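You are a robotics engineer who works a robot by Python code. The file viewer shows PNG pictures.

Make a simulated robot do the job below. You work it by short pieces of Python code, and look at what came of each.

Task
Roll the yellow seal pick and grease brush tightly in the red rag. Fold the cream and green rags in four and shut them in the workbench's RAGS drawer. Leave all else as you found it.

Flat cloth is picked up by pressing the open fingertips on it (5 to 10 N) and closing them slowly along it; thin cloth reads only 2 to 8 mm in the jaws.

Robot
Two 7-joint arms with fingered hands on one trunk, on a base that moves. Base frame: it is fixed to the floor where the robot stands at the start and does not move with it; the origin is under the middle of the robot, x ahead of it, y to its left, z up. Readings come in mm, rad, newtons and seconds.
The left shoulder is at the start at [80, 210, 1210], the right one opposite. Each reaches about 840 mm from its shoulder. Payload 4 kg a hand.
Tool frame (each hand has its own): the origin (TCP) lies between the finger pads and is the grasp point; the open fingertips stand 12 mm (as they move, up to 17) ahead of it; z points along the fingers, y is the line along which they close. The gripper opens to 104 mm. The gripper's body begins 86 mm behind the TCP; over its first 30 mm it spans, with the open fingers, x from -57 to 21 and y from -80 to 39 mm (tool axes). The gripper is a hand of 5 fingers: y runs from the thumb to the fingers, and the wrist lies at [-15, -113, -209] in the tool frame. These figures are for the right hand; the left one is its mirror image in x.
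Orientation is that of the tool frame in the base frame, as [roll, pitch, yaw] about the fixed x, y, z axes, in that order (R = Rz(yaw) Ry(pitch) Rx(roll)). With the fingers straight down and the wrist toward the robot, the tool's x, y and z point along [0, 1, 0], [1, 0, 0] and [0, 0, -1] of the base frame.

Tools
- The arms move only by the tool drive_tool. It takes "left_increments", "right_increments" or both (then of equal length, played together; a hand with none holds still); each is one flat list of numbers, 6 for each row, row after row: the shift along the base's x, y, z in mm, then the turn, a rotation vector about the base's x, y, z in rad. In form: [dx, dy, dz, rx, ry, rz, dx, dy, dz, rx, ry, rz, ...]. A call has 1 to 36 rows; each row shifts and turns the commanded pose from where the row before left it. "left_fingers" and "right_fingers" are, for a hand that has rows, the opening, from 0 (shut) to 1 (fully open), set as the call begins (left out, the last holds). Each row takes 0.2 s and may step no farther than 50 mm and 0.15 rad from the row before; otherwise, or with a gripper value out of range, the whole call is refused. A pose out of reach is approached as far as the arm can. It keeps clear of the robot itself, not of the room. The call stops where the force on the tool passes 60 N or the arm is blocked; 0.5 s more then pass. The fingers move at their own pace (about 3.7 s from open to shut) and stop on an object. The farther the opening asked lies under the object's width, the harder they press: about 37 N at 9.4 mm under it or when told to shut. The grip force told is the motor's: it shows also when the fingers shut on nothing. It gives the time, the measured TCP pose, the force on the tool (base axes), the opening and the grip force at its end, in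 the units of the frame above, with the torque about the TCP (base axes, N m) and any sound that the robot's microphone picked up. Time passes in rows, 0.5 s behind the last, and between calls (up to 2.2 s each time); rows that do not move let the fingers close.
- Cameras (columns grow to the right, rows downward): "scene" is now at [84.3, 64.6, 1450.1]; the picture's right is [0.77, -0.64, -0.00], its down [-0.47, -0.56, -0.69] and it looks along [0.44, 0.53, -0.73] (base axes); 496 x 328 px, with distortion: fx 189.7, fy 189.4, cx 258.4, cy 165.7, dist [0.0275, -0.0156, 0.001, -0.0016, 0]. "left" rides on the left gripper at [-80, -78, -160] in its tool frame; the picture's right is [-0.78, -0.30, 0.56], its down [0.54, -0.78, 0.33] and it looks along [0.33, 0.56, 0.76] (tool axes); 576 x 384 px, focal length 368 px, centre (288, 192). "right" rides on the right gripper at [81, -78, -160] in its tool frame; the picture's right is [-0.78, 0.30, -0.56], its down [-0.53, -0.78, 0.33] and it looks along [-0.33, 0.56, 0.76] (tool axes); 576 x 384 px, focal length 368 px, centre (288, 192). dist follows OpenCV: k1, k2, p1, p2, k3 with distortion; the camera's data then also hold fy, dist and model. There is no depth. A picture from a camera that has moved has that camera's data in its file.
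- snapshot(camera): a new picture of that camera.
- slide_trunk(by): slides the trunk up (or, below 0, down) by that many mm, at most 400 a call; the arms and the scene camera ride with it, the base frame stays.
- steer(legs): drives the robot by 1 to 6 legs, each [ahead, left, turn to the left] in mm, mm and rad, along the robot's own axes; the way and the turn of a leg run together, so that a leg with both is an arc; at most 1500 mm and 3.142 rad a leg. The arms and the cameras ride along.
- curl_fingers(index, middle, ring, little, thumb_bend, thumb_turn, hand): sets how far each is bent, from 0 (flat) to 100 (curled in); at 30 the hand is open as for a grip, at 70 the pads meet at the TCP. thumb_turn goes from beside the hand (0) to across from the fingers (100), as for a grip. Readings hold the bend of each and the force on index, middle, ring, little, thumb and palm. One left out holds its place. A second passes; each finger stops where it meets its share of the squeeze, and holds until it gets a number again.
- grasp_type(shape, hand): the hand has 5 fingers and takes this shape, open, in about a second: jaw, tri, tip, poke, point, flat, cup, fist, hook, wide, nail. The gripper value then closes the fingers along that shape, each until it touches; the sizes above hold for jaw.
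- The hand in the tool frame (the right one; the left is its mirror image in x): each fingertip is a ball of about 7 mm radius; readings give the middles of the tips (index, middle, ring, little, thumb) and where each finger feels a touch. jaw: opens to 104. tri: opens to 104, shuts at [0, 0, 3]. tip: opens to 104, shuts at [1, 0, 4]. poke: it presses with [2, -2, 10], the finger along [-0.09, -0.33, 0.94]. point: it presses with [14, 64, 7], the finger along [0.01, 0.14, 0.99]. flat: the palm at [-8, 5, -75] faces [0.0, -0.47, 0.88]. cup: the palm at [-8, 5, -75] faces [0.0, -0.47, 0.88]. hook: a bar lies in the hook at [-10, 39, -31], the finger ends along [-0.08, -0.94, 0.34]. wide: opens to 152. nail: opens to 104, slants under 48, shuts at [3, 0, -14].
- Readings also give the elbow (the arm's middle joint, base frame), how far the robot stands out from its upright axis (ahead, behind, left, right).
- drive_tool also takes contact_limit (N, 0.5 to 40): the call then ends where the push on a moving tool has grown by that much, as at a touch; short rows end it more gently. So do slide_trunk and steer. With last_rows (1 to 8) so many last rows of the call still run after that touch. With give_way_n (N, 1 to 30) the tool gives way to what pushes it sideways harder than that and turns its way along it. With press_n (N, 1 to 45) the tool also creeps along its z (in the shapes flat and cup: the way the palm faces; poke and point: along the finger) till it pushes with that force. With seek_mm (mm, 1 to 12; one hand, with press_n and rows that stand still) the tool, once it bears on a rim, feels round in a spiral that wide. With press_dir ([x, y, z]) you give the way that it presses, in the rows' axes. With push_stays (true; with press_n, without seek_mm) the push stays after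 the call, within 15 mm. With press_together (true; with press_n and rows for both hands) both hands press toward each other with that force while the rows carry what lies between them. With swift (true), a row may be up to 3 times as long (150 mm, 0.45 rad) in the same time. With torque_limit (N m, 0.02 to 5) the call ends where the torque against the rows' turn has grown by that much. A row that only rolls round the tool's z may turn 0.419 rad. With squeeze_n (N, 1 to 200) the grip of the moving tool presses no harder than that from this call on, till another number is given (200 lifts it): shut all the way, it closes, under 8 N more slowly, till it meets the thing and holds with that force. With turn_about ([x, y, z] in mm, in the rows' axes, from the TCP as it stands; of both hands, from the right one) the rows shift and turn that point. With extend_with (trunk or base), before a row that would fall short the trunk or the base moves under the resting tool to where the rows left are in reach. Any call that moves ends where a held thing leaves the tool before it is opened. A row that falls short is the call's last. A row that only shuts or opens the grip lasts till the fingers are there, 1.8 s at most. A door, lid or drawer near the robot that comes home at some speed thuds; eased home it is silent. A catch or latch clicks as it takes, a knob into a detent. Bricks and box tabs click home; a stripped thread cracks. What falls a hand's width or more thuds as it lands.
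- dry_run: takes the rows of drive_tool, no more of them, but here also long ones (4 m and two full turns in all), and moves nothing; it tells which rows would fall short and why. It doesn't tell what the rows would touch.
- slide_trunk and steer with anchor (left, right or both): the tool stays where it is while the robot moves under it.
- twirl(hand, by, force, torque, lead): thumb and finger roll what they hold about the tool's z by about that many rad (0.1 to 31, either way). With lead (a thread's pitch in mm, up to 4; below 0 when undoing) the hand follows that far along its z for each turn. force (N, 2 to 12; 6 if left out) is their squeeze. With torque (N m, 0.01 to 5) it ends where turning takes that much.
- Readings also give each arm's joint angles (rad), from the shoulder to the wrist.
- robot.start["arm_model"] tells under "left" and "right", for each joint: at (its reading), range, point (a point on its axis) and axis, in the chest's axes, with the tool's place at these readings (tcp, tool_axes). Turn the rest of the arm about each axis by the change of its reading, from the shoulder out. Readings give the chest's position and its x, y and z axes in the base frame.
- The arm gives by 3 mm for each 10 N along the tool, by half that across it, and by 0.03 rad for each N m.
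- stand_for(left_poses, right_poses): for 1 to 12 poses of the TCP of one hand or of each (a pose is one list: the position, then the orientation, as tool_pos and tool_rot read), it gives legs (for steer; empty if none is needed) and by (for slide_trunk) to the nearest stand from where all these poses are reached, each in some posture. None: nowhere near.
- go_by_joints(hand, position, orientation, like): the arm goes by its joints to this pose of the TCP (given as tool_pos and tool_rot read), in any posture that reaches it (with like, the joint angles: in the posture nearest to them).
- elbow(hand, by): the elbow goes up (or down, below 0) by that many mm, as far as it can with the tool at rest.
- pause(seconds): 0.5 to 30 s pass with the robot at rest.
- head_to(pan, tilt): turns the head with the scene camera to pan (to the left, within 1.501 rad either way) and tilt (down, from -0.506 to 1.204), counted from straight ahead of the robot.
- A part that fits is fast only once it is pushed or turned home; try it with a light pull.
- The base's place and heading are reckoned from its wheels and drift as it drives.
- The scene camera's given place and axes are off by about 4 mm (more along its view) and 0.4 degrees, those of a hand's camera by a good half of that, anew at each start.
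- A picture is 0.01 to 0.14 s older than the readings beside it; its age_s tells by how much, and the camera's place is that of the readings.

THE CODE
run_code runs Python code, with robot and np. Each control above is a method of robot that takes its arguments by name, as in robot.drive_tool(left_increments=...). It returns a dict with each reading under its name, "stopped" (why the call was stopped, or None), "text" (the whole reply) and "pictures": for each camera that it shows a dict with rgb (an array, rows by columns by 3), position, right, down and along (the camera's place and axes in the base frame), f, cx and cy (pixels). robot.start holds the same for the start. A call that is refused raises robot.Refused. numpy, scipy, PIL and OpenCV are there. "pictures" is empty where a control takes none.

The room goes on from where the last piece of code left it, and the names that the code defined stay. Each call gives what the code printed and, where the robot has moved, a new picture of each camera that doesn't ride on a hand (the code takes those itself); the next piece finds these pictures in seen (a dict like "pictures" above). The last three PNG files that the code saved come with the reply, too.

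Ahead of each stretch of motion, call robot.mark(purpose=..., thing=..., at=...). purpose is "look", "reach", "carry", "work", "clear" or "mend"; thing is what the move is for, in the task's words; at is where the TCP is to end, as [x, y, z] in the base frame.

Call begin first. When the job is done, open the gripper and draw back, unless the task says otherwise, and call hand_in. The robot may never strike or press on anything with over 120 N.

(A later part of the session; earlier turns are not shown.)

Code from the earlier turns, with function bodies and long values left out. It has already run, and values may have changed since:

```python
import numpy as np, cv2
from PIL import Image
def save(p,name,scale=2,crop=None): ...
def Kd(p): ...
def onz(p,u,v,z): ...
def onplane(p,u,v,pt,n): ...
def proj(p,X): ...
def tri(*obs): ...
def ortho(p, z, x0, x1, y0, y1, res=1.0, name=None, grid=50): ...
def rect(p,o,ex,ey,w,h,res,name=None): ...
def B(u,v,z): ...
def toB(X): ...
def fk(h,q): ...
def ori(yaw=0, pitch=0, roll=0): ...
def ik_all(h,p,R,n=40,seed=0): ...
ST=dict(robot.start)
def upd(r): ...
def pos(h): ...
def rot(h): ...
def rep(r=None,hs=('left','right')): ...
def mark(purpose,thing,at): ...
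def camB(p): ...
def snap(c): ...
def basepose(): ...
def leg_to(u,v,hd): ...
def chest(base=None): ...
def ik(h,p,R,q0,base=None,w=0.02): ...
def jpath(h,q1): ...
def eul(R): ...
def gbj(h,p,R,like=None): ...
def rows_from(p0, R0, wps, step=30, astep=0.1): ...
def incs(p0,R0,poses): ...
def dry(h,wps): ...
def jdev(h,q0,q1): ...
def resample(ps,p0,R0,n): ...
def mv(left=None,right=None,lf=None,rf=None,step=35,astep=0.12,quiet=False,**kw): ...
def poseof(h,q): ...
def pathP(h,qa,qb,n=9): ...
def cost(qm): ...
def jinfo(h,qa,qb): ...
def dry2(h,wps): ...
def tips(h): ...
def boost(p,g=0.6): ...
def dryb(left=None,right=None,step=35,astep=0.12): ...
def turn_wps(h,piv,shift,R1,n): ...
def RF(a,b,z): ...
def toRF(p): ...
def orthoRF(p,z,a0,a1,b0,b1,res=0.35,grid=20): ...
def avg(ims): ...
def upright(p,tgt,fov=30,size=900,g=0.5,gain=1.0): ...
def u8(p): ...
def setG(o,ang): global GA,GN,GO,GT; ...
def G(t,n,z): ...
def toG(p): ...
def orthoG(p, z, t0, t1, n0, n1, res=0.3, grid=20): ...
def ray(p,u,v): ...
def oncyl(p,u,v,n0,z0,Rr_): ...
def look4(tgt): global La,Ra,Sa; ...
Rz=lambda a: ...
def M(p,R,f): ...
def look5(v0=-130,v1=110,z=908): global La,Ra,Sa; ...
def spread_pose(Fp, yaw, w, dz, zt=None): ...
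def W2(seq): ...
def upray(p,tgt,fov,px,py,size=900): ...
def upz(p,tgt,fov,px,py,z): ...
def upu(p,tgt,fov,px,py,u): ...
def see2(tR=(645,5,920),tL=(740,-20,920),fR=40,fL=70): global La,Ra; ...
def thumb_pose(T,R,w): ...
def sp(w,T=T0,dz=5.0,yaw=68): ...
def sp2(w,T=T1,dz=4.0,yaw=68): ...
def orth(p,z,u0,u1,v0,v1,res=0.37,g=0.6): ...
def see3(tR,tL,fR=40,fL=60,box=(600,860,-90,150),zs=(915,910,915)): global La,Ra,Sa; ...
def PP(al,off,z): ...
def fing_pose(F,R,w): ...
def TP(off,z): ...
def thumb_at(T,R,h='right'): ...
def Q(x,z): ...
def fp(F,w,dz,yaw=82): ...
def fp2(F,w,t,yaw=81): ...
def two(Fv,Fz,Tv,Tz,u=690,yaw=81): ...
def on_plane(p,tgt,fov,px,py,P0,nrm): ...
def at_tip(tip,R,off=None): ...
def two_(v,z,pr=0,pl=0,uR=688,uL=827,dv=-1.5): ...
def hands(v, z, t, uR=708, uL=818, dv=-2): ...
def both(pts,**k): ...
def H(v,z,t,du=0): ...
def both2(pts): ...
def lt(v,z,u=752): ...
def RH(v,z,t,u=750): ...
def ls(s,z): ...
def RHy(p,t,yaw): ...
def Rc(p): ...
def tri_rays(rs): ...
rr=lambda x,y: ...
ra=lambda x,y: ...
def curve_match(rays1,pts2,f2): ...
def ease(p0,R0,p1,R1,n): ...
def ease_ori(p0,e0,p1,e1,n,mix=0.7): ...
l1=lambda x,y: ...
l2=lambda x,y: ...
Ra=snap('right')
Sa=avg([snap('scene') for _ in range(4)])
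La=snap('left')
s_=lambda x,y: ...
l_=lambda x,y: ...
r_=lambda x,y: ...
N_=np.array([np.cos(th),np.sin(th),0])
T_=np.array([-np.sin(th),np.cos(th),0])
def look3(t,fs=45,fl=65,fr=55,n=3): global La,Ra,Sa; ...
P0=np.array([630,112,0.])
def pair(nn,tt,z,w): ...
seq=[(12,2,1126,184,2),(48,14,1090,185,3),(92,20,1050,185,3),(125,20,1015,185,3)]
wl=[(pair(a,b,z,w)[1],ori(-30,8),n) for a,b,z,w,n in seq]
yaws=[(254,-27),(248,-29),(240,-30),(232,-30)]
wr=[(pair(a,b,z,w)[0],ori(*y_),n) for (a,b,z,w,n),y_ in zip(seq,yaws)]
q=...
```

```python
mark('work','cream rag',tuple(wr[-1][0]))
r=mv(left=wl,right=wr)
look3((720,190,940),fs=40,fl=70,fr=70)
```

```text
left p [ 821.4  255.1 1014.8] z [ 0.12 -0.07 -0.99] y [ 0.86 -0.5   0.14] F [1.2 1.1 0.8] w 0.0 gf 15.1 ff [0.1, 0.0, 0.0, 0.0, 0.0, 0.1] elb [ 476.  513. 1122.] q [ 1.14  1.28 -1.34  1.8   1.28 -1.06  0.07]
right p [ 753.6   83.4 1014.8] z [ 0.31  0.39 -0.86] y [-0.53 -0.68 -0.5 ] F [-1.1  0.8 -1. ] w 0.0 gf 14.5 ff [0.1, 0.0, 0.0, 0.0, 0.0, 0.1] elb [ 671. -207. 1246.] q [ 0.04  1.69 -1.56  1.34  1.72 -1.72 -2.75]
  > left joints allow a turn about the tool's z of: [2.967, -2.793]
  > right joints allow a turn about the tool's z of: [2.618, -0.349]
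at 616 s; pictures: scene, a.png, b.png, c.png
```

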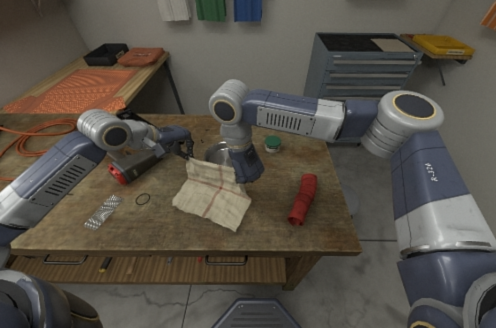

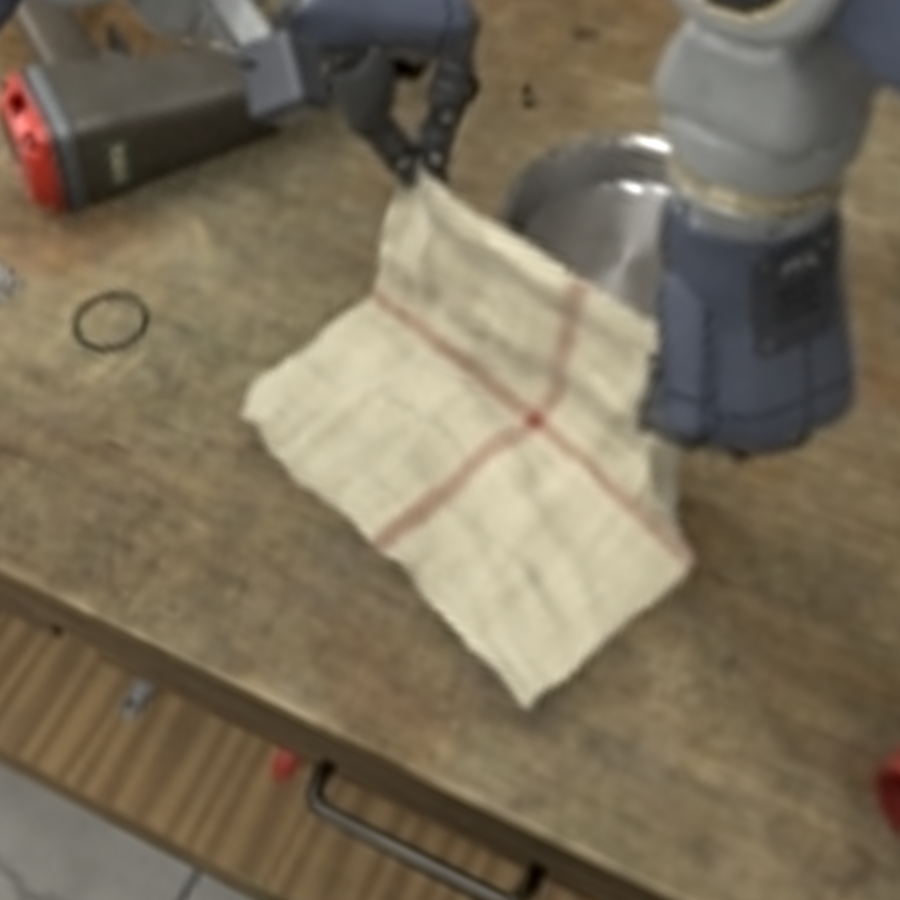

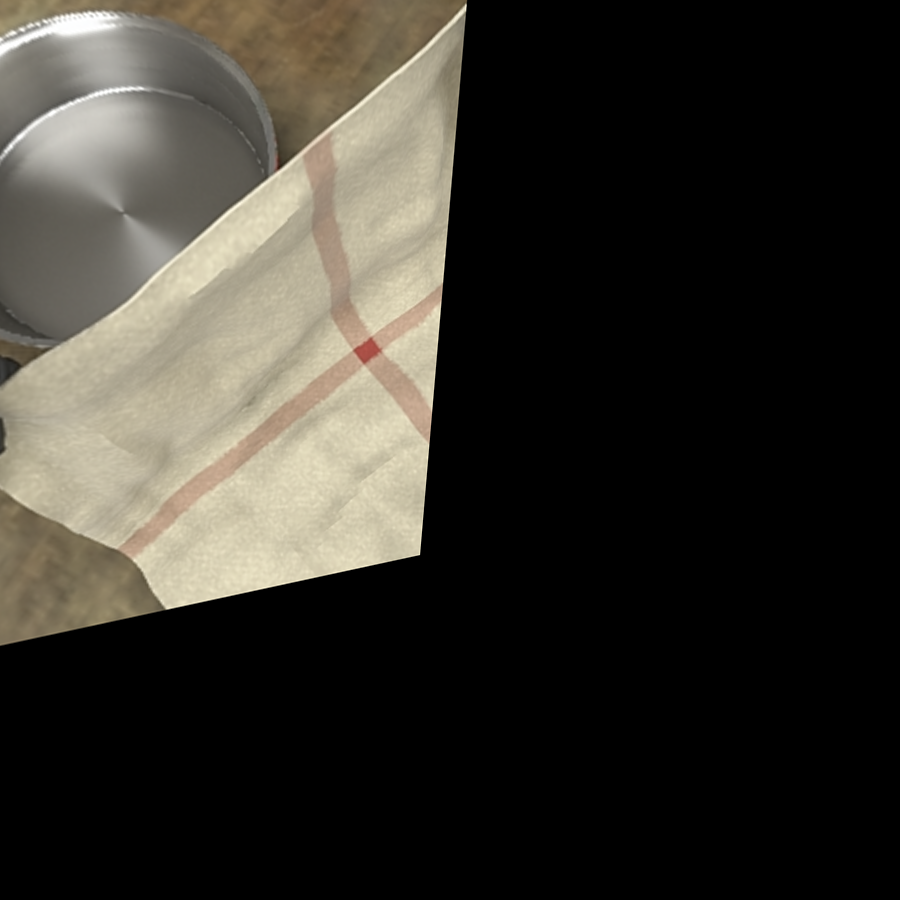

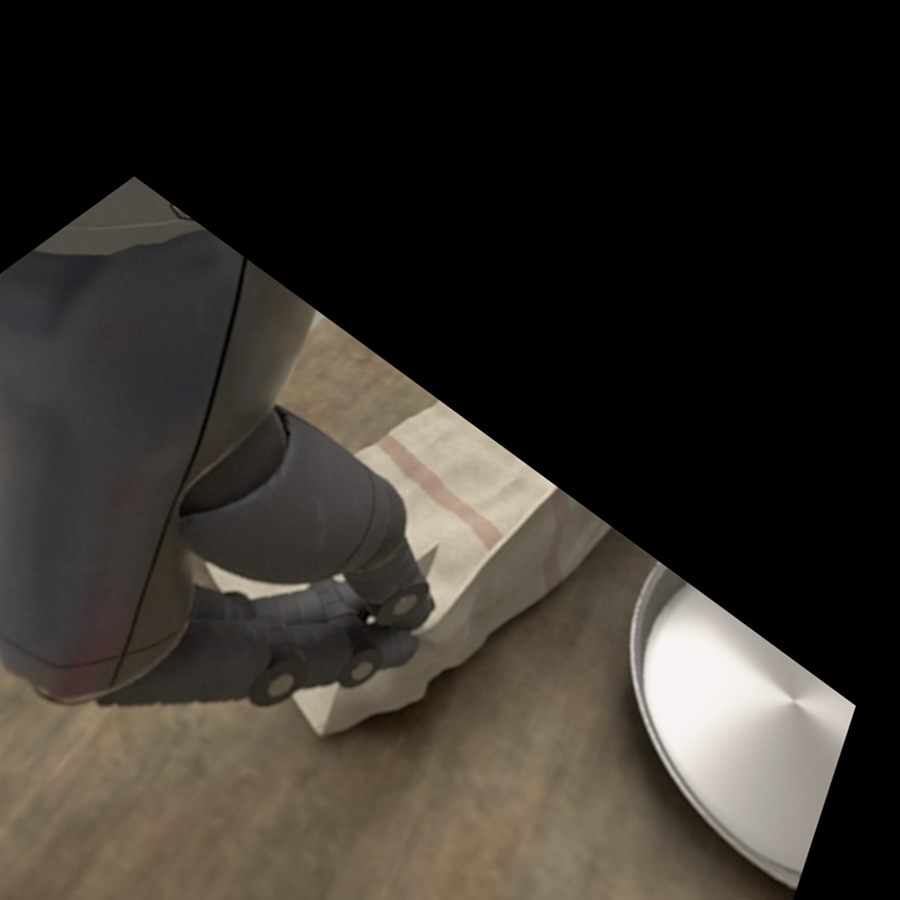

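```python
Image.fromarray(np.hstack([orth(Sa,902,580,860,20,340,res=0.45,g=0.8),orth(Ra,902,580,860,20,340,res=0.45,g=0.8)])).save('a.png')
Image.fromarray(orth(La,902,580,860,20,340,res=0.45,g=0.8)).save('b.png')
s_=lambda x,y: upray(Sa,(720,190,940),40,x,y)
r_=lambda x,y: upray(Ra,(720,190,940),70,x,y)
l_=lambda x,y: upray(La,(720,190,940),70,x,y)
def atz(ry,z): o,d=ry; return (o+d*((z-o[2])/d[2])).round(1)
for nm,p in (('B',(243,413)),('C',(527,708)),('botstripe',(381,547)),('centre',(535,420)),('Lstripe',(377,295)),('Rstripe',(690,560))): print(nm,atz(s_(*p),902))
print('right cam botstripe',atz(r_(383,440),902),'Rstripe',atz(r_(323,735),903))
print('left cam centre',atz(l_(367,350),902),tri_rays([l_(367,350),s_(535,420)]),'Lstripe',tri_rays([l_(126,555),s_(377,295)]))
```

```text
B [715.4 313.7 902. ]
C [627.4 104.1 902. ]
botstripe [674.  206.3 902. ]
centre [781.5 168.2 902. ]
Lstripe [823.4 288.1 902. ]
Rstripe [736.1  62.5 902. ]
right cam botstripe [670. 203. 902.] Rstripe [730.8  56.4 903. ]
left cam centre [776.7 161.1 902. ] (array([772.5, 164.9, 915.3]), [0.1, 0.1]) Lstripe (array([807.8, 279.2, 922. ]), [0.5, 0.5])
at 616 s; pictures: a.png, b.png
```

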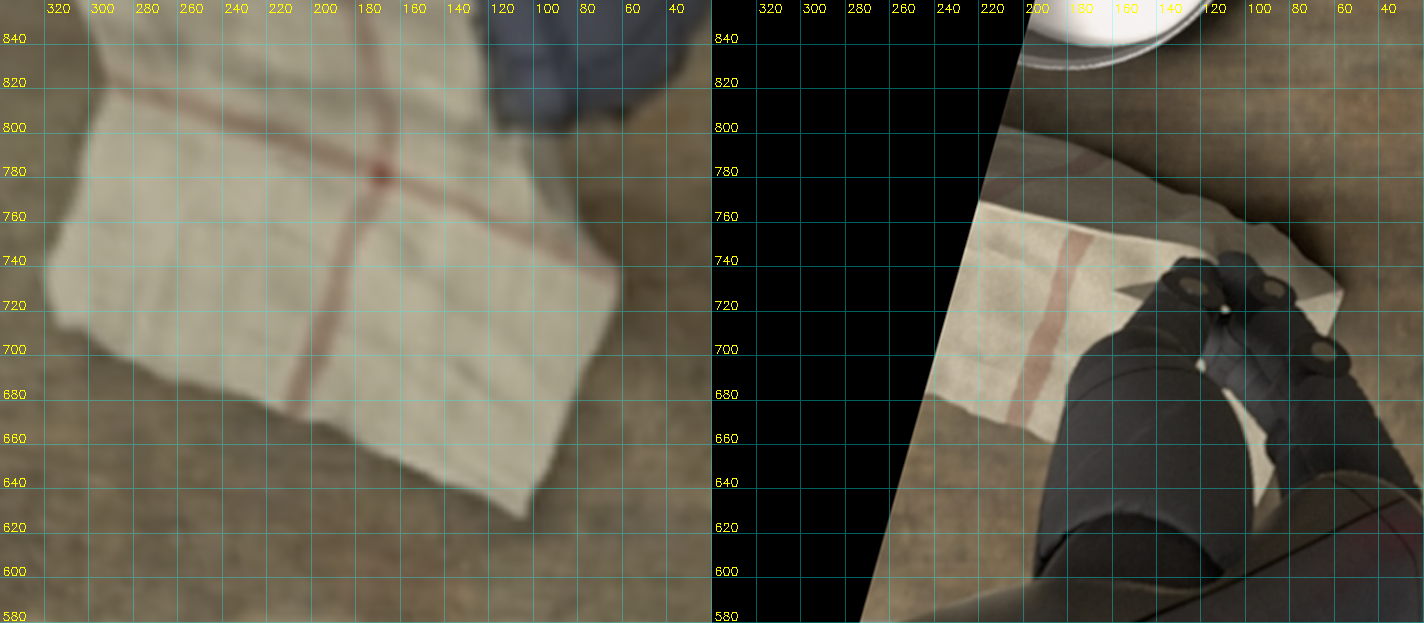

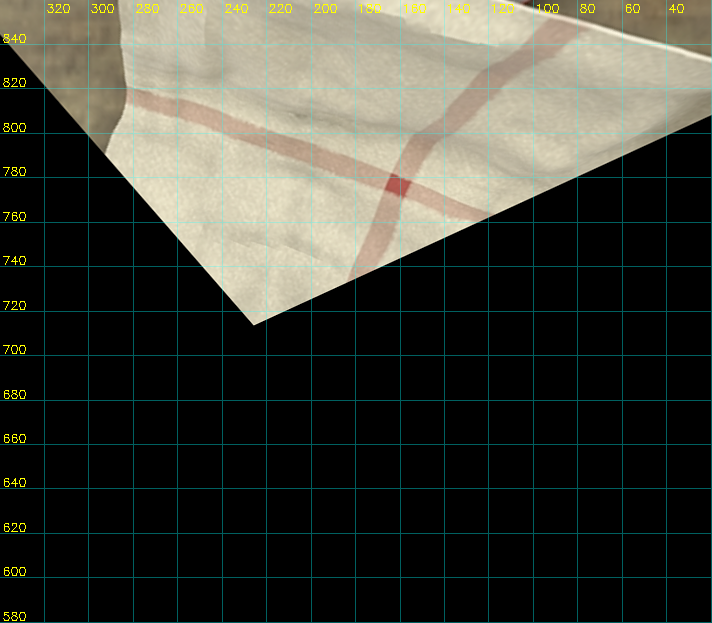

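```python
Bc=np.array([710,309,0.]); Cc=np.array([622,99,0.]); Z_=np.array([0,0,1.])
arc=[(100,1004,2),(70,987,2),(42,963,2),(23,942,2),(13,929,2)]
ry=[(238,-29),(246,-27),(253,-24),(258,-22),(260,-20)]
wr=[(Cc+33*T_+a*N_+z*Z_,ori(*y_),n) for (a,z,n),y_ in zip(arc,ry)]
wl=[(Bc-11*T_+a*N_+z*Z_,ori(-28+k,10+2*k),n) for k,(a,z,n) in enumerate(arc)]
dryb(left=wl,right=wr)
q=np.array(ST['right_joint angles'])
for w_ in wr:
    q,i=ik('right',w_[0],w_[1],q); print(w_[0].round(),q.round(2),i)
```

```text
10 ['every row is in reach']
[ 727.   92. 1004.] [ 0.01  1.7  -1.61  1.38  1.75 -1.69 -2.78] {'err': 0.0, 'rerr': 0.0, 'marg': 0.22, 'elb': array([ 673., -200., 1249.]), 'wr': array([ 713.,   98., 1242.])}
[699. 103. 987.] [-0.04  1.69 -1.65  1.43  1.75 -1.67 -2.84] {'err': 0.0, 'rerr': 0.0, 'marg': 0.17, 'elb': array([ 674., -184., 1246.]), 'wr': array([ 688.,  115., 1225.])}
[673. 114. 963.] [-0.11  1.66 -1.71  1.43  1.73 -1.67 -2.88] {'err': 0.0, 'rerr': 0.0, 'marg': 0.12, 'elb': array([ 674., -162., 1239.]), 'wr': array([ 664.,  136., 1200.])}
[656. 121. 942.] [-0.17  1.63 -1.75  1.43  1.71 -1.66 -2.91] {'err': 0.0, 'rerr': 0.0, 'marg': 0.09, 'elb': array([ 674., -145., 1230.]), 'wr': array([ 646.,  150., 1179.])}
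[646. 125. 929.] [-0.22  1.61 -1.78  1.41  1.71 -1.66 -2.92] {'err': 0.0, 'rerr': 0.0, 'marg': 0.08, 'elb': array([ 672., -130., 1225.]), 'wr': array([ 638.,  162., 1164.])}
at 616 s; pictures: scene
```

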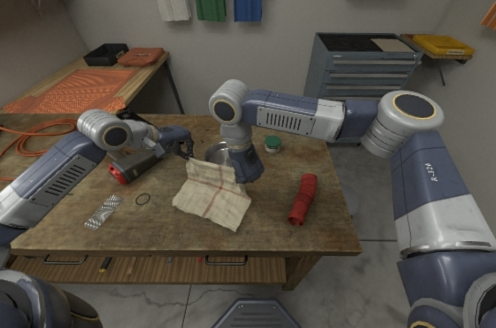

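```python
mark('work','cream rag',tuple(wr[-1][0]))
r=mv(left=wl,right=wr)
look3((700,200,915),fs=35,fl=70,fr=60)
```

```text
left p [718.6 293.9 928.6] z [ 0.28 -0.13 -0.95] y [ 0.87 -0.39  0.31] F [ 1.  -1.   0.8] w 0.0 gf 15.0 ff [0.0, 0.0, 0.0, 0.0, 0.0, 0.0] elb [ 286.  476. 1039.] q [ 1.85  0.95 -1.8   2.11  1.08 -0.76 -0.2 ]
right p [646.4 125.3 928.7] z [ 0.06  0.33 -0.94] y [-0.17 -0.93 -0.34] F [1.6 0.1 2.1] w 0.0 gf 15.5 ff [0.0, 0.0, 0.1, 0.0, 0.0, 0.0] elb [ 672. -134. 1210.] q [-0.2   1.56 -1.72  1.42  1.65 -1.71 -2.91]
  > left joints allow a turn about the tool's z of: [3.491, -1.571]
  > right joints allow a turn about the tool's z of: [2.967, -0.175]
at 618 s; pictures: scene, a.png, b.png, c.png
```

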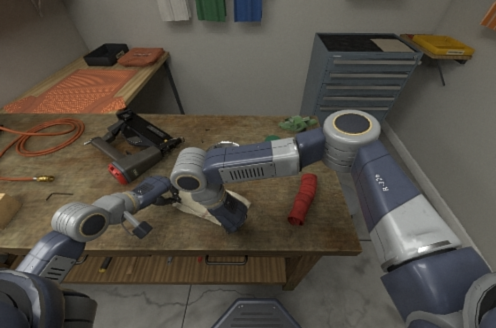

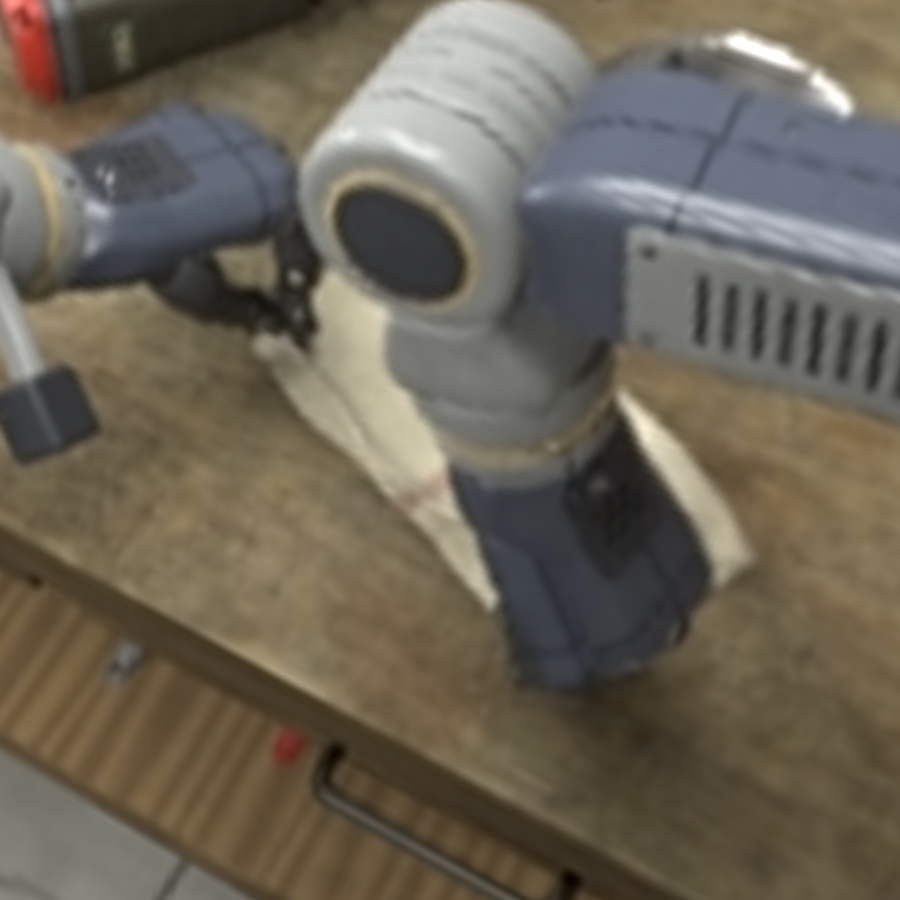

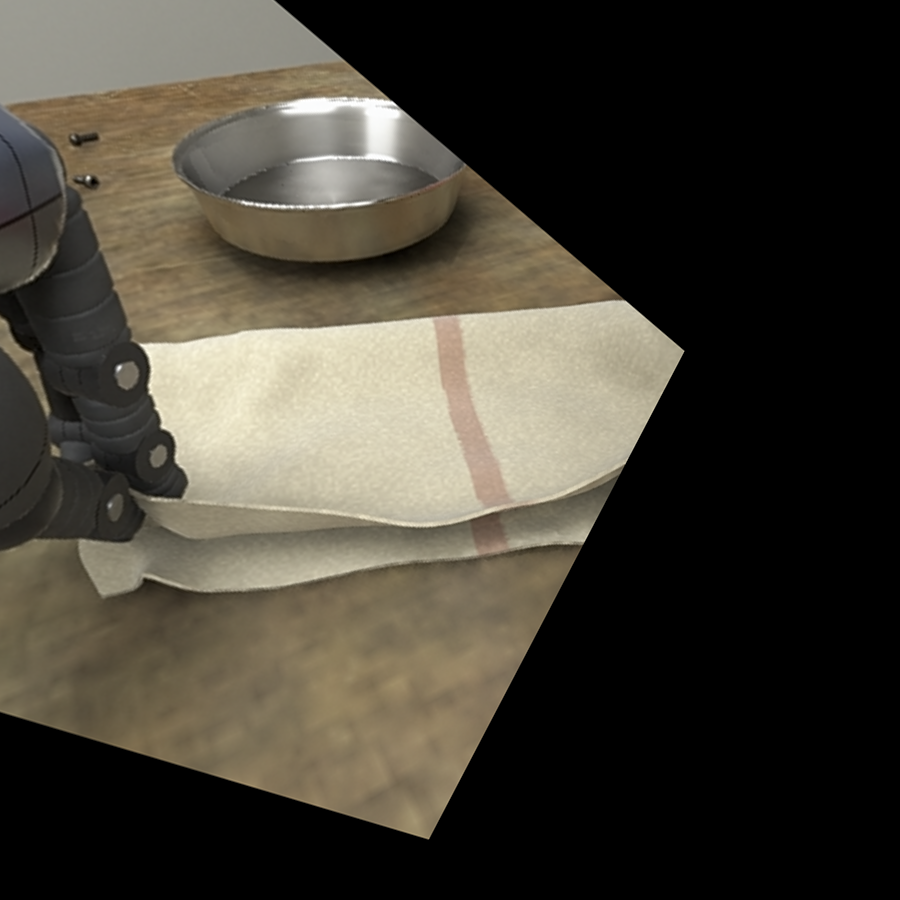

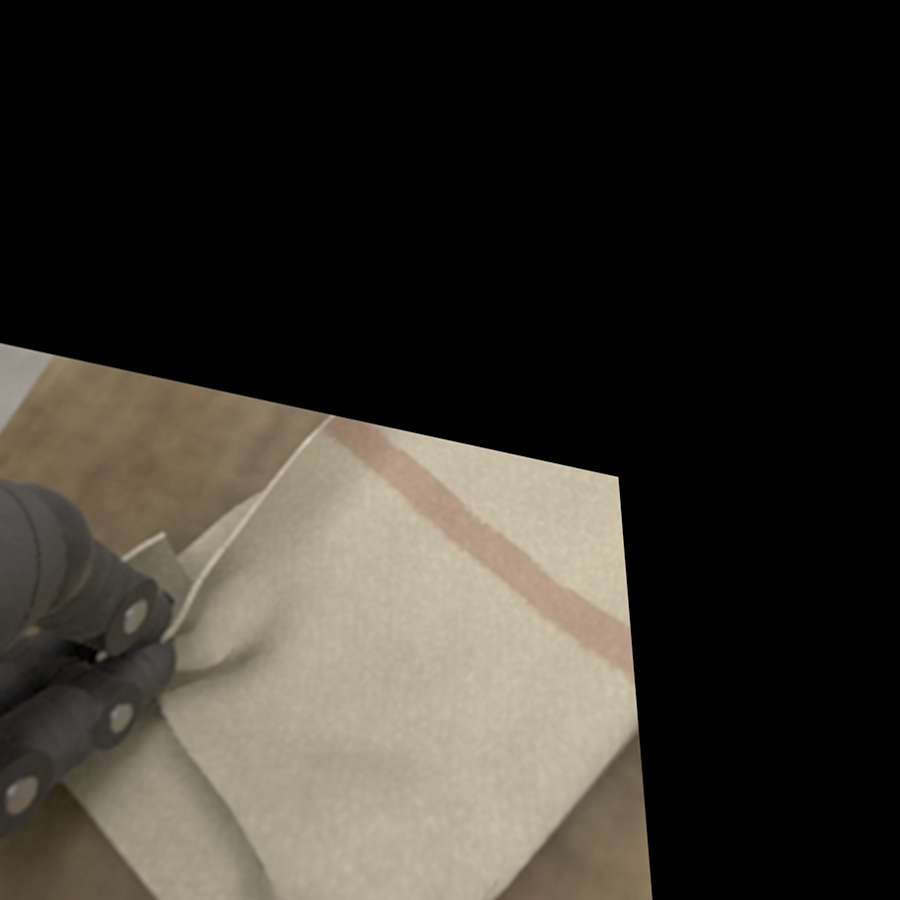

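```python
Image.fromarray(np.hstack([orth(La,903,600,840,40,340,res=0.42,g=0.9),orth(Ra,903,600,840,40,340,res=0.42,g=0.8)])).save('a.png')
Image.fromarray(upright(Ra,(660,125,915),50,900,0.9,1.3)).save('b.png')
print(tips('right').round(1)[[0,1,4]],tips('left').round(1)[[0,1,4]])
```

```text
[[656.4 120.2 923.2]
 [639.8 125.4 925.4]
 [649.6 129.  926.8]] [[715.6 283.2 925.5]
 [724.  300.5 926.3]
 [716.1 294.9 923.5]]
at 618 s; pictures: a.png, b.png
```

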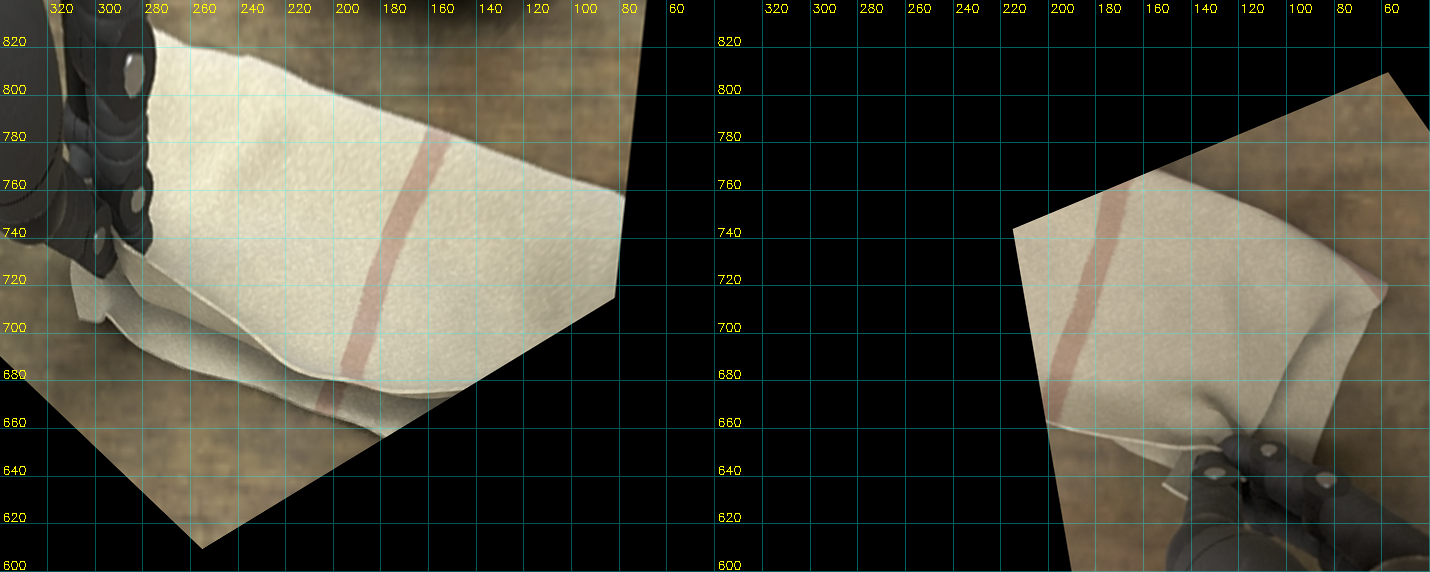

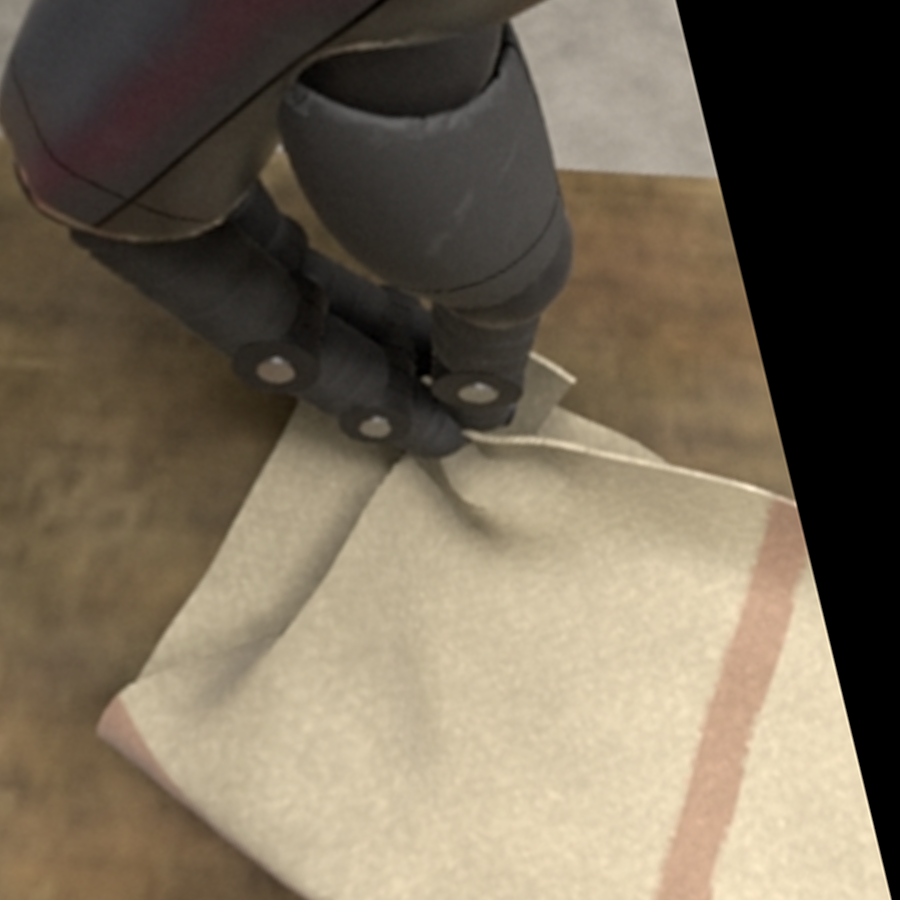

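```python
p=pos('right')
w=[(p+np.array([-2,0,-5]),ori(258,-17),1),(None,None,2),(p+np.array([-3,0,-7])-58*T_,ori(248,-14),7),(p+np.array([-3,0,25])-70*T_,ori(235,-14),2)]
mark('work','cream rag',tuple(w[-1][0]))
r=mv(right=w,rf=0.14)
look3((680,160,910),fs=35,fl=70,fr=60)
```

```text
right p [616.2  60.8 954.4] z [ 0.14  0.2  -0.97] y [-0.56 -0.79 -0.25] F [ 1.   0.1 -1.7] w 16.8 gf 0.1 ff [0.0, 0.0, 0.1, 0.0, 0.0, 0.1] elb [ 674. -181. 1217.] q [-0.05  1.58 -1.67  1.58  1.82 -1.78 -2.45]
  > right joints allow a turn about the tool's z of: [4.189, -0.873]
at 621 s; pictures: scene, a.png, b.png, c.png
```

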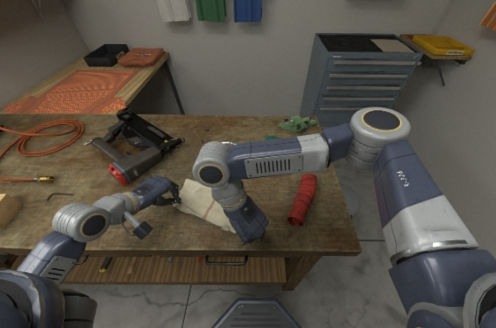

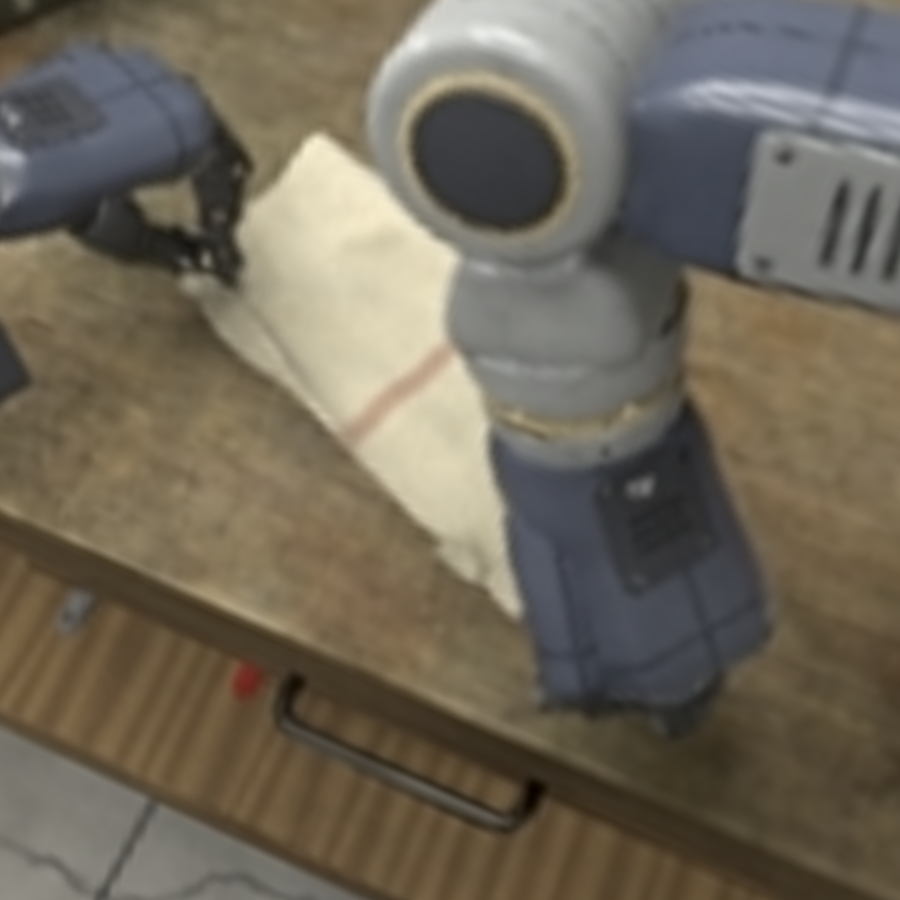

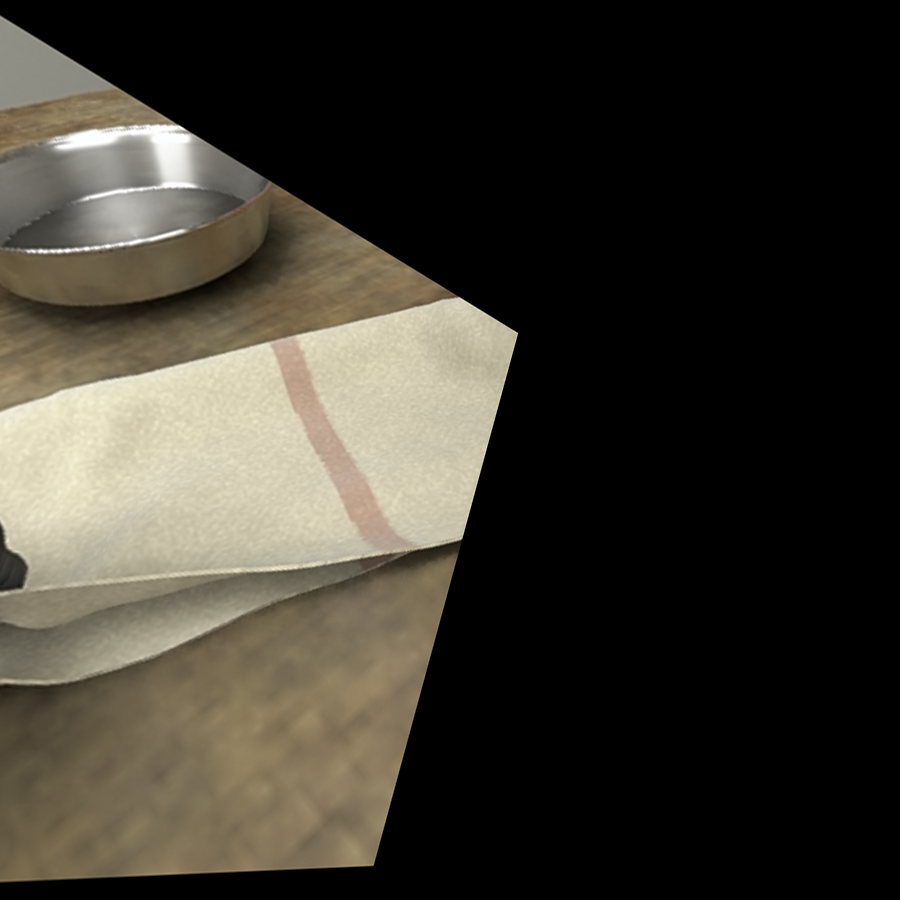

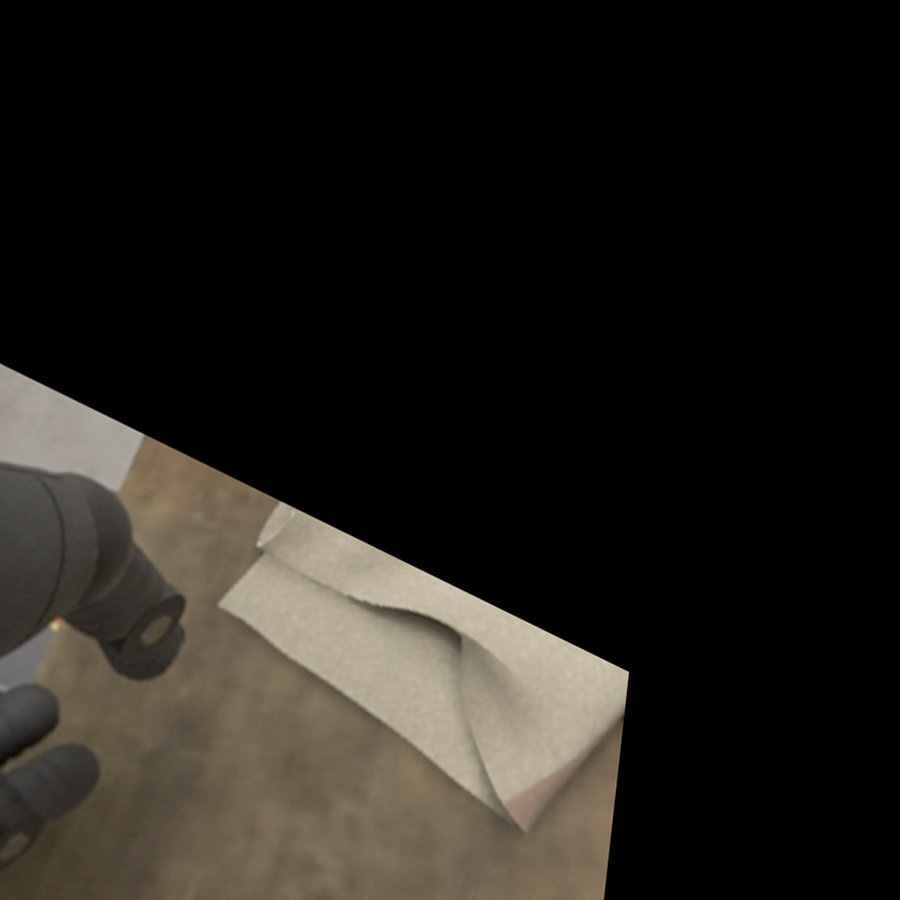

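```python
mark('mend','cream rag',(615,110,965))
n=28; p0=pos('right'); p1=np.array([612,105,968.]); wr=[]
for k in range(1,n+1):
    x=k/n; yaw=235+(15-235)*x; pit=np.interp(yaw,[15,60,120,180,235],[20,8,-10,-20,-14])
    wr.append((p0+(p1-p0)*x**2+np.array([15,0,25])*np.sin(np.pi*x),ori(yaw,pit),1))
dryb(right=wr)
```

```text
28 ['every row is in reach']
at 621 s; pictures: scene
```

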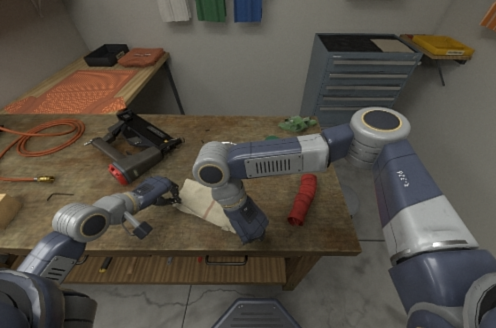

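```python
r=mv(right=wr)
look3((660,135,905),fs=30,fl=70,fr=40)
```

```text
right p [613.2 105.  968. ] z [ 0.33  0.09 -0.94] y [0.91 0.24 0.34] F [-0.7 -0.5  1.2] w 16.8 gf 0.0 ff [0.0, 0.0, 0.0, 0.0, 0.0, 0.0] elb [ 651. -171. 1094.] q [-0.09  1.16 -1.77  2.17  0.15 -1.99  1.76]
  > right joints allow a turn about the tool's z of: [0.0, -1.396]
at 628 s; pictures: scene, a.png, b.png, c.png
```

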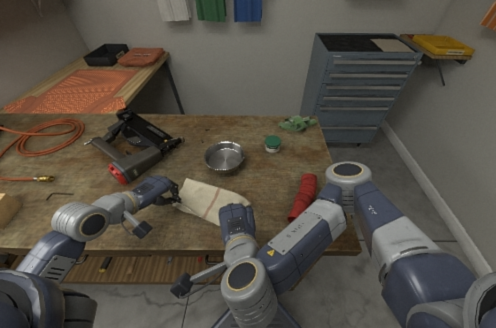

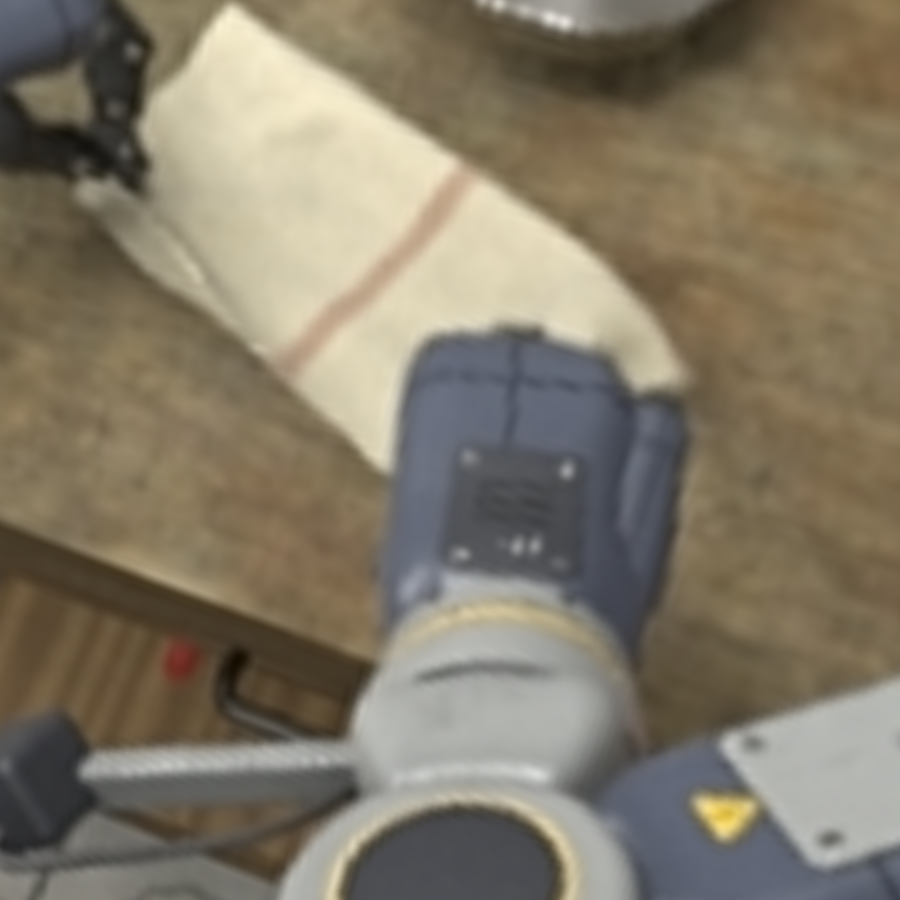

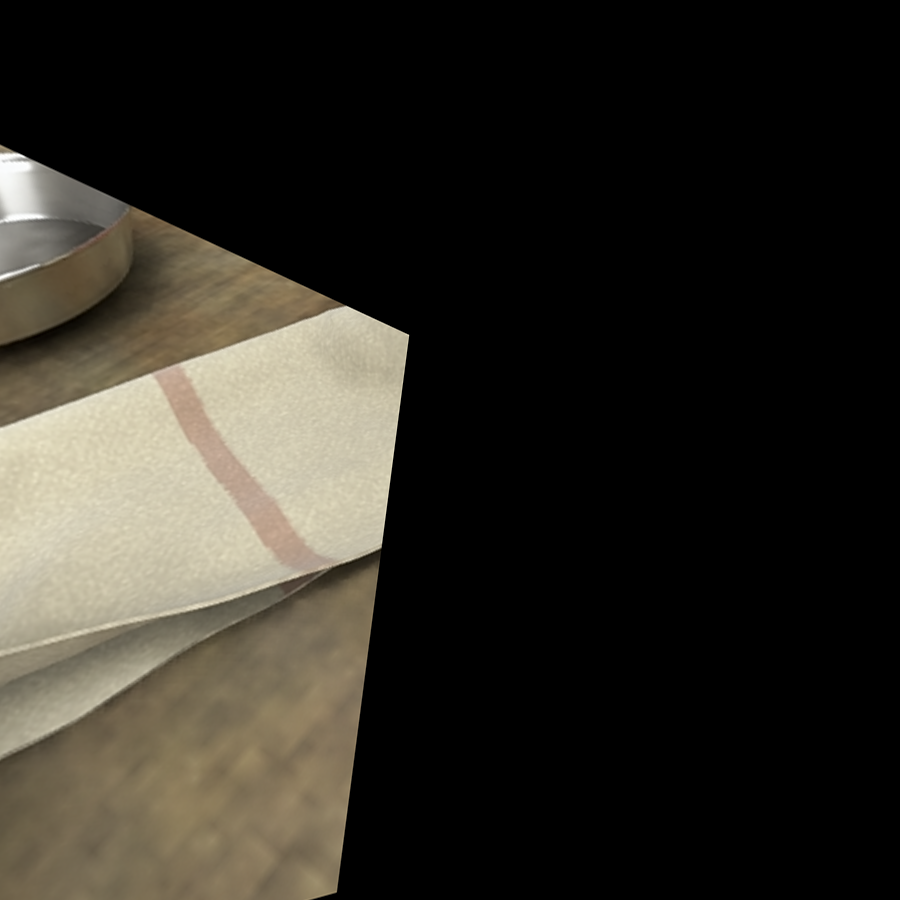

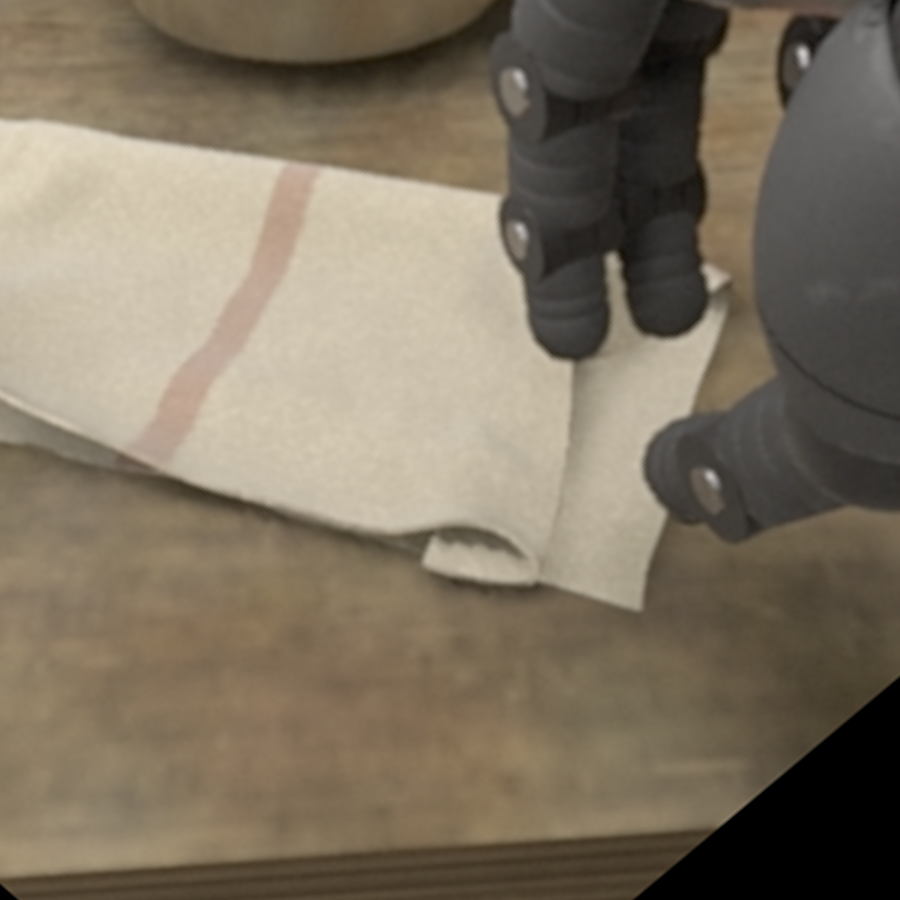

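```python
RF1=Ra
Image.fromarray(orth(RF1,905,600,720,70,190,res=0.14,g=1.0)).save('a.png')
r_=lambda x,y: upray(RF1,(660,135,905),40,x,y)
def NT(p): d=np.array(p)-Cc; return np.round([d@N_,d@T_,p[2]],1)
for nm,p,z in (('D',(423,568),905),('crease front',(535,583),905),('roof',(470,527),912.5),('edge left',(380,533),904),('C',(643,610),902),('stripe',(150,463),905)): 
    P=atz(r_(*p),z); print(nm,P,NT(P))
print(tips('right').round(1))
```

```text
D [627.1 142.9 905. ] [-11.7  42.6 905. ]
crease front [621.5 121.3 905. ] [ -8.8  20.5 905. ]
roof [630.4 133.3 912.5] [ -5.1  34.9 912.5]
edge left [637.9 150.9 904. ] [ -4.7  54.1 904. ]
C [615.6 100.8 902. ] [ -6.6  -0.7 902. ]
stripe [660.9 199.2 905. ] [ -1.5 107.5 905. ]
[[ 624.3  117.2  968.8]
 [ 628.9  100.2  969. ]
 [ 595.9   74.8 1016.7]
 [ 595.2   62.3 1023.4]
 [ 599.6  101.7  960.1]]
at 628 s; pictures: a.png
```

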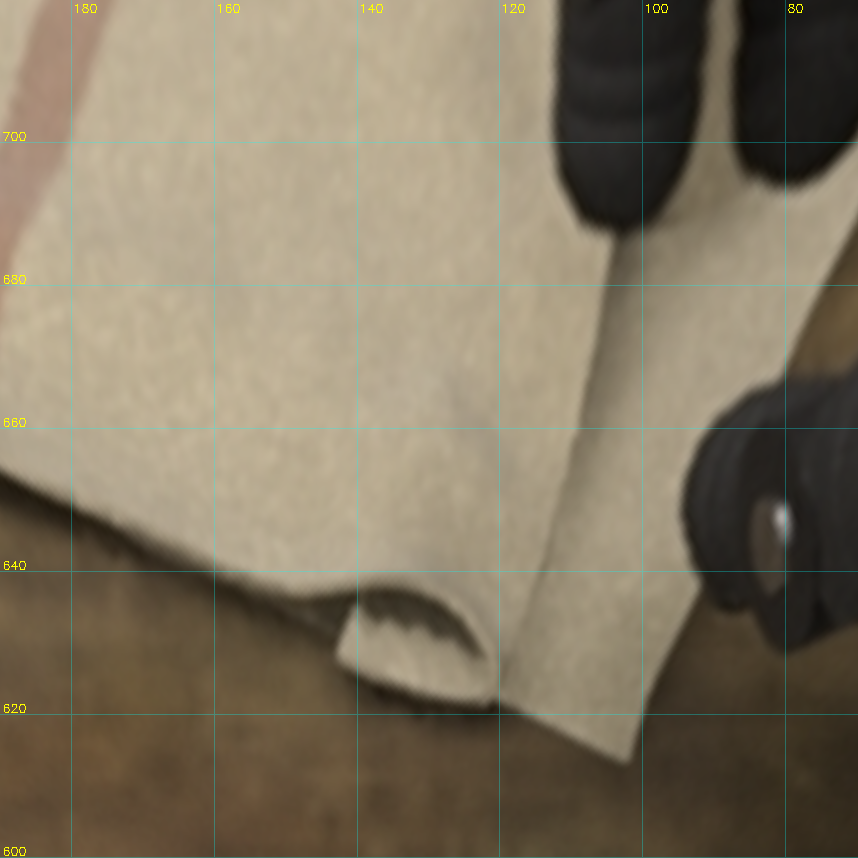

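```python
def PNT(n_,t_,z): return Cc+n_*N_+t_*T_+z*Z_
Rt=ori(22,18); wq=36
w=[(thumb_pose(PNT(-18,34,928),Rt,wq),Rt,4),(thumb_pose(PNT(-15.5,34,911.5),Rt,wq),Rt,3),(thumb_pose(PNT(-5,33,911.3),Rt,wq),Rt,2)]
dryb(right=w)
```

```text
9 ['every row is in reach']
at 628 s; pictures: scene
```

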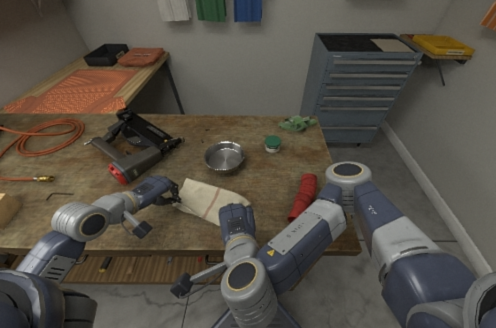

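```python
r=mv(right=w[:2],rf=wq/104,contact_limit=8)
print(NT(tips('right')[4]))
Ra=avg([snap('right') for _ in range(4)]); Image.fromarray(upright(Ra,(630,130,910),35,900,0.9)).save('a.png')
```

```text
right p [642.3 145.  922.3] z [ 0.29  0.12 -0.95] y [0.88 0.36 0.32] F [ 1.  -0.6  0.4] w 36.6 gf 0.1 ff [0.0, 0.1, 0.1, 0.0, 0.0, 0.0] elb [ 650. -187. 1092.] q [-0.03  1.15 -1.84  1.99  0.12 -1.65  1.69]
  > right joints allow a turn about the tool's z of: [0.524, -1.396]
[-16.2  34.  911.8]
at 631 s; pictures: scene, a.png
```

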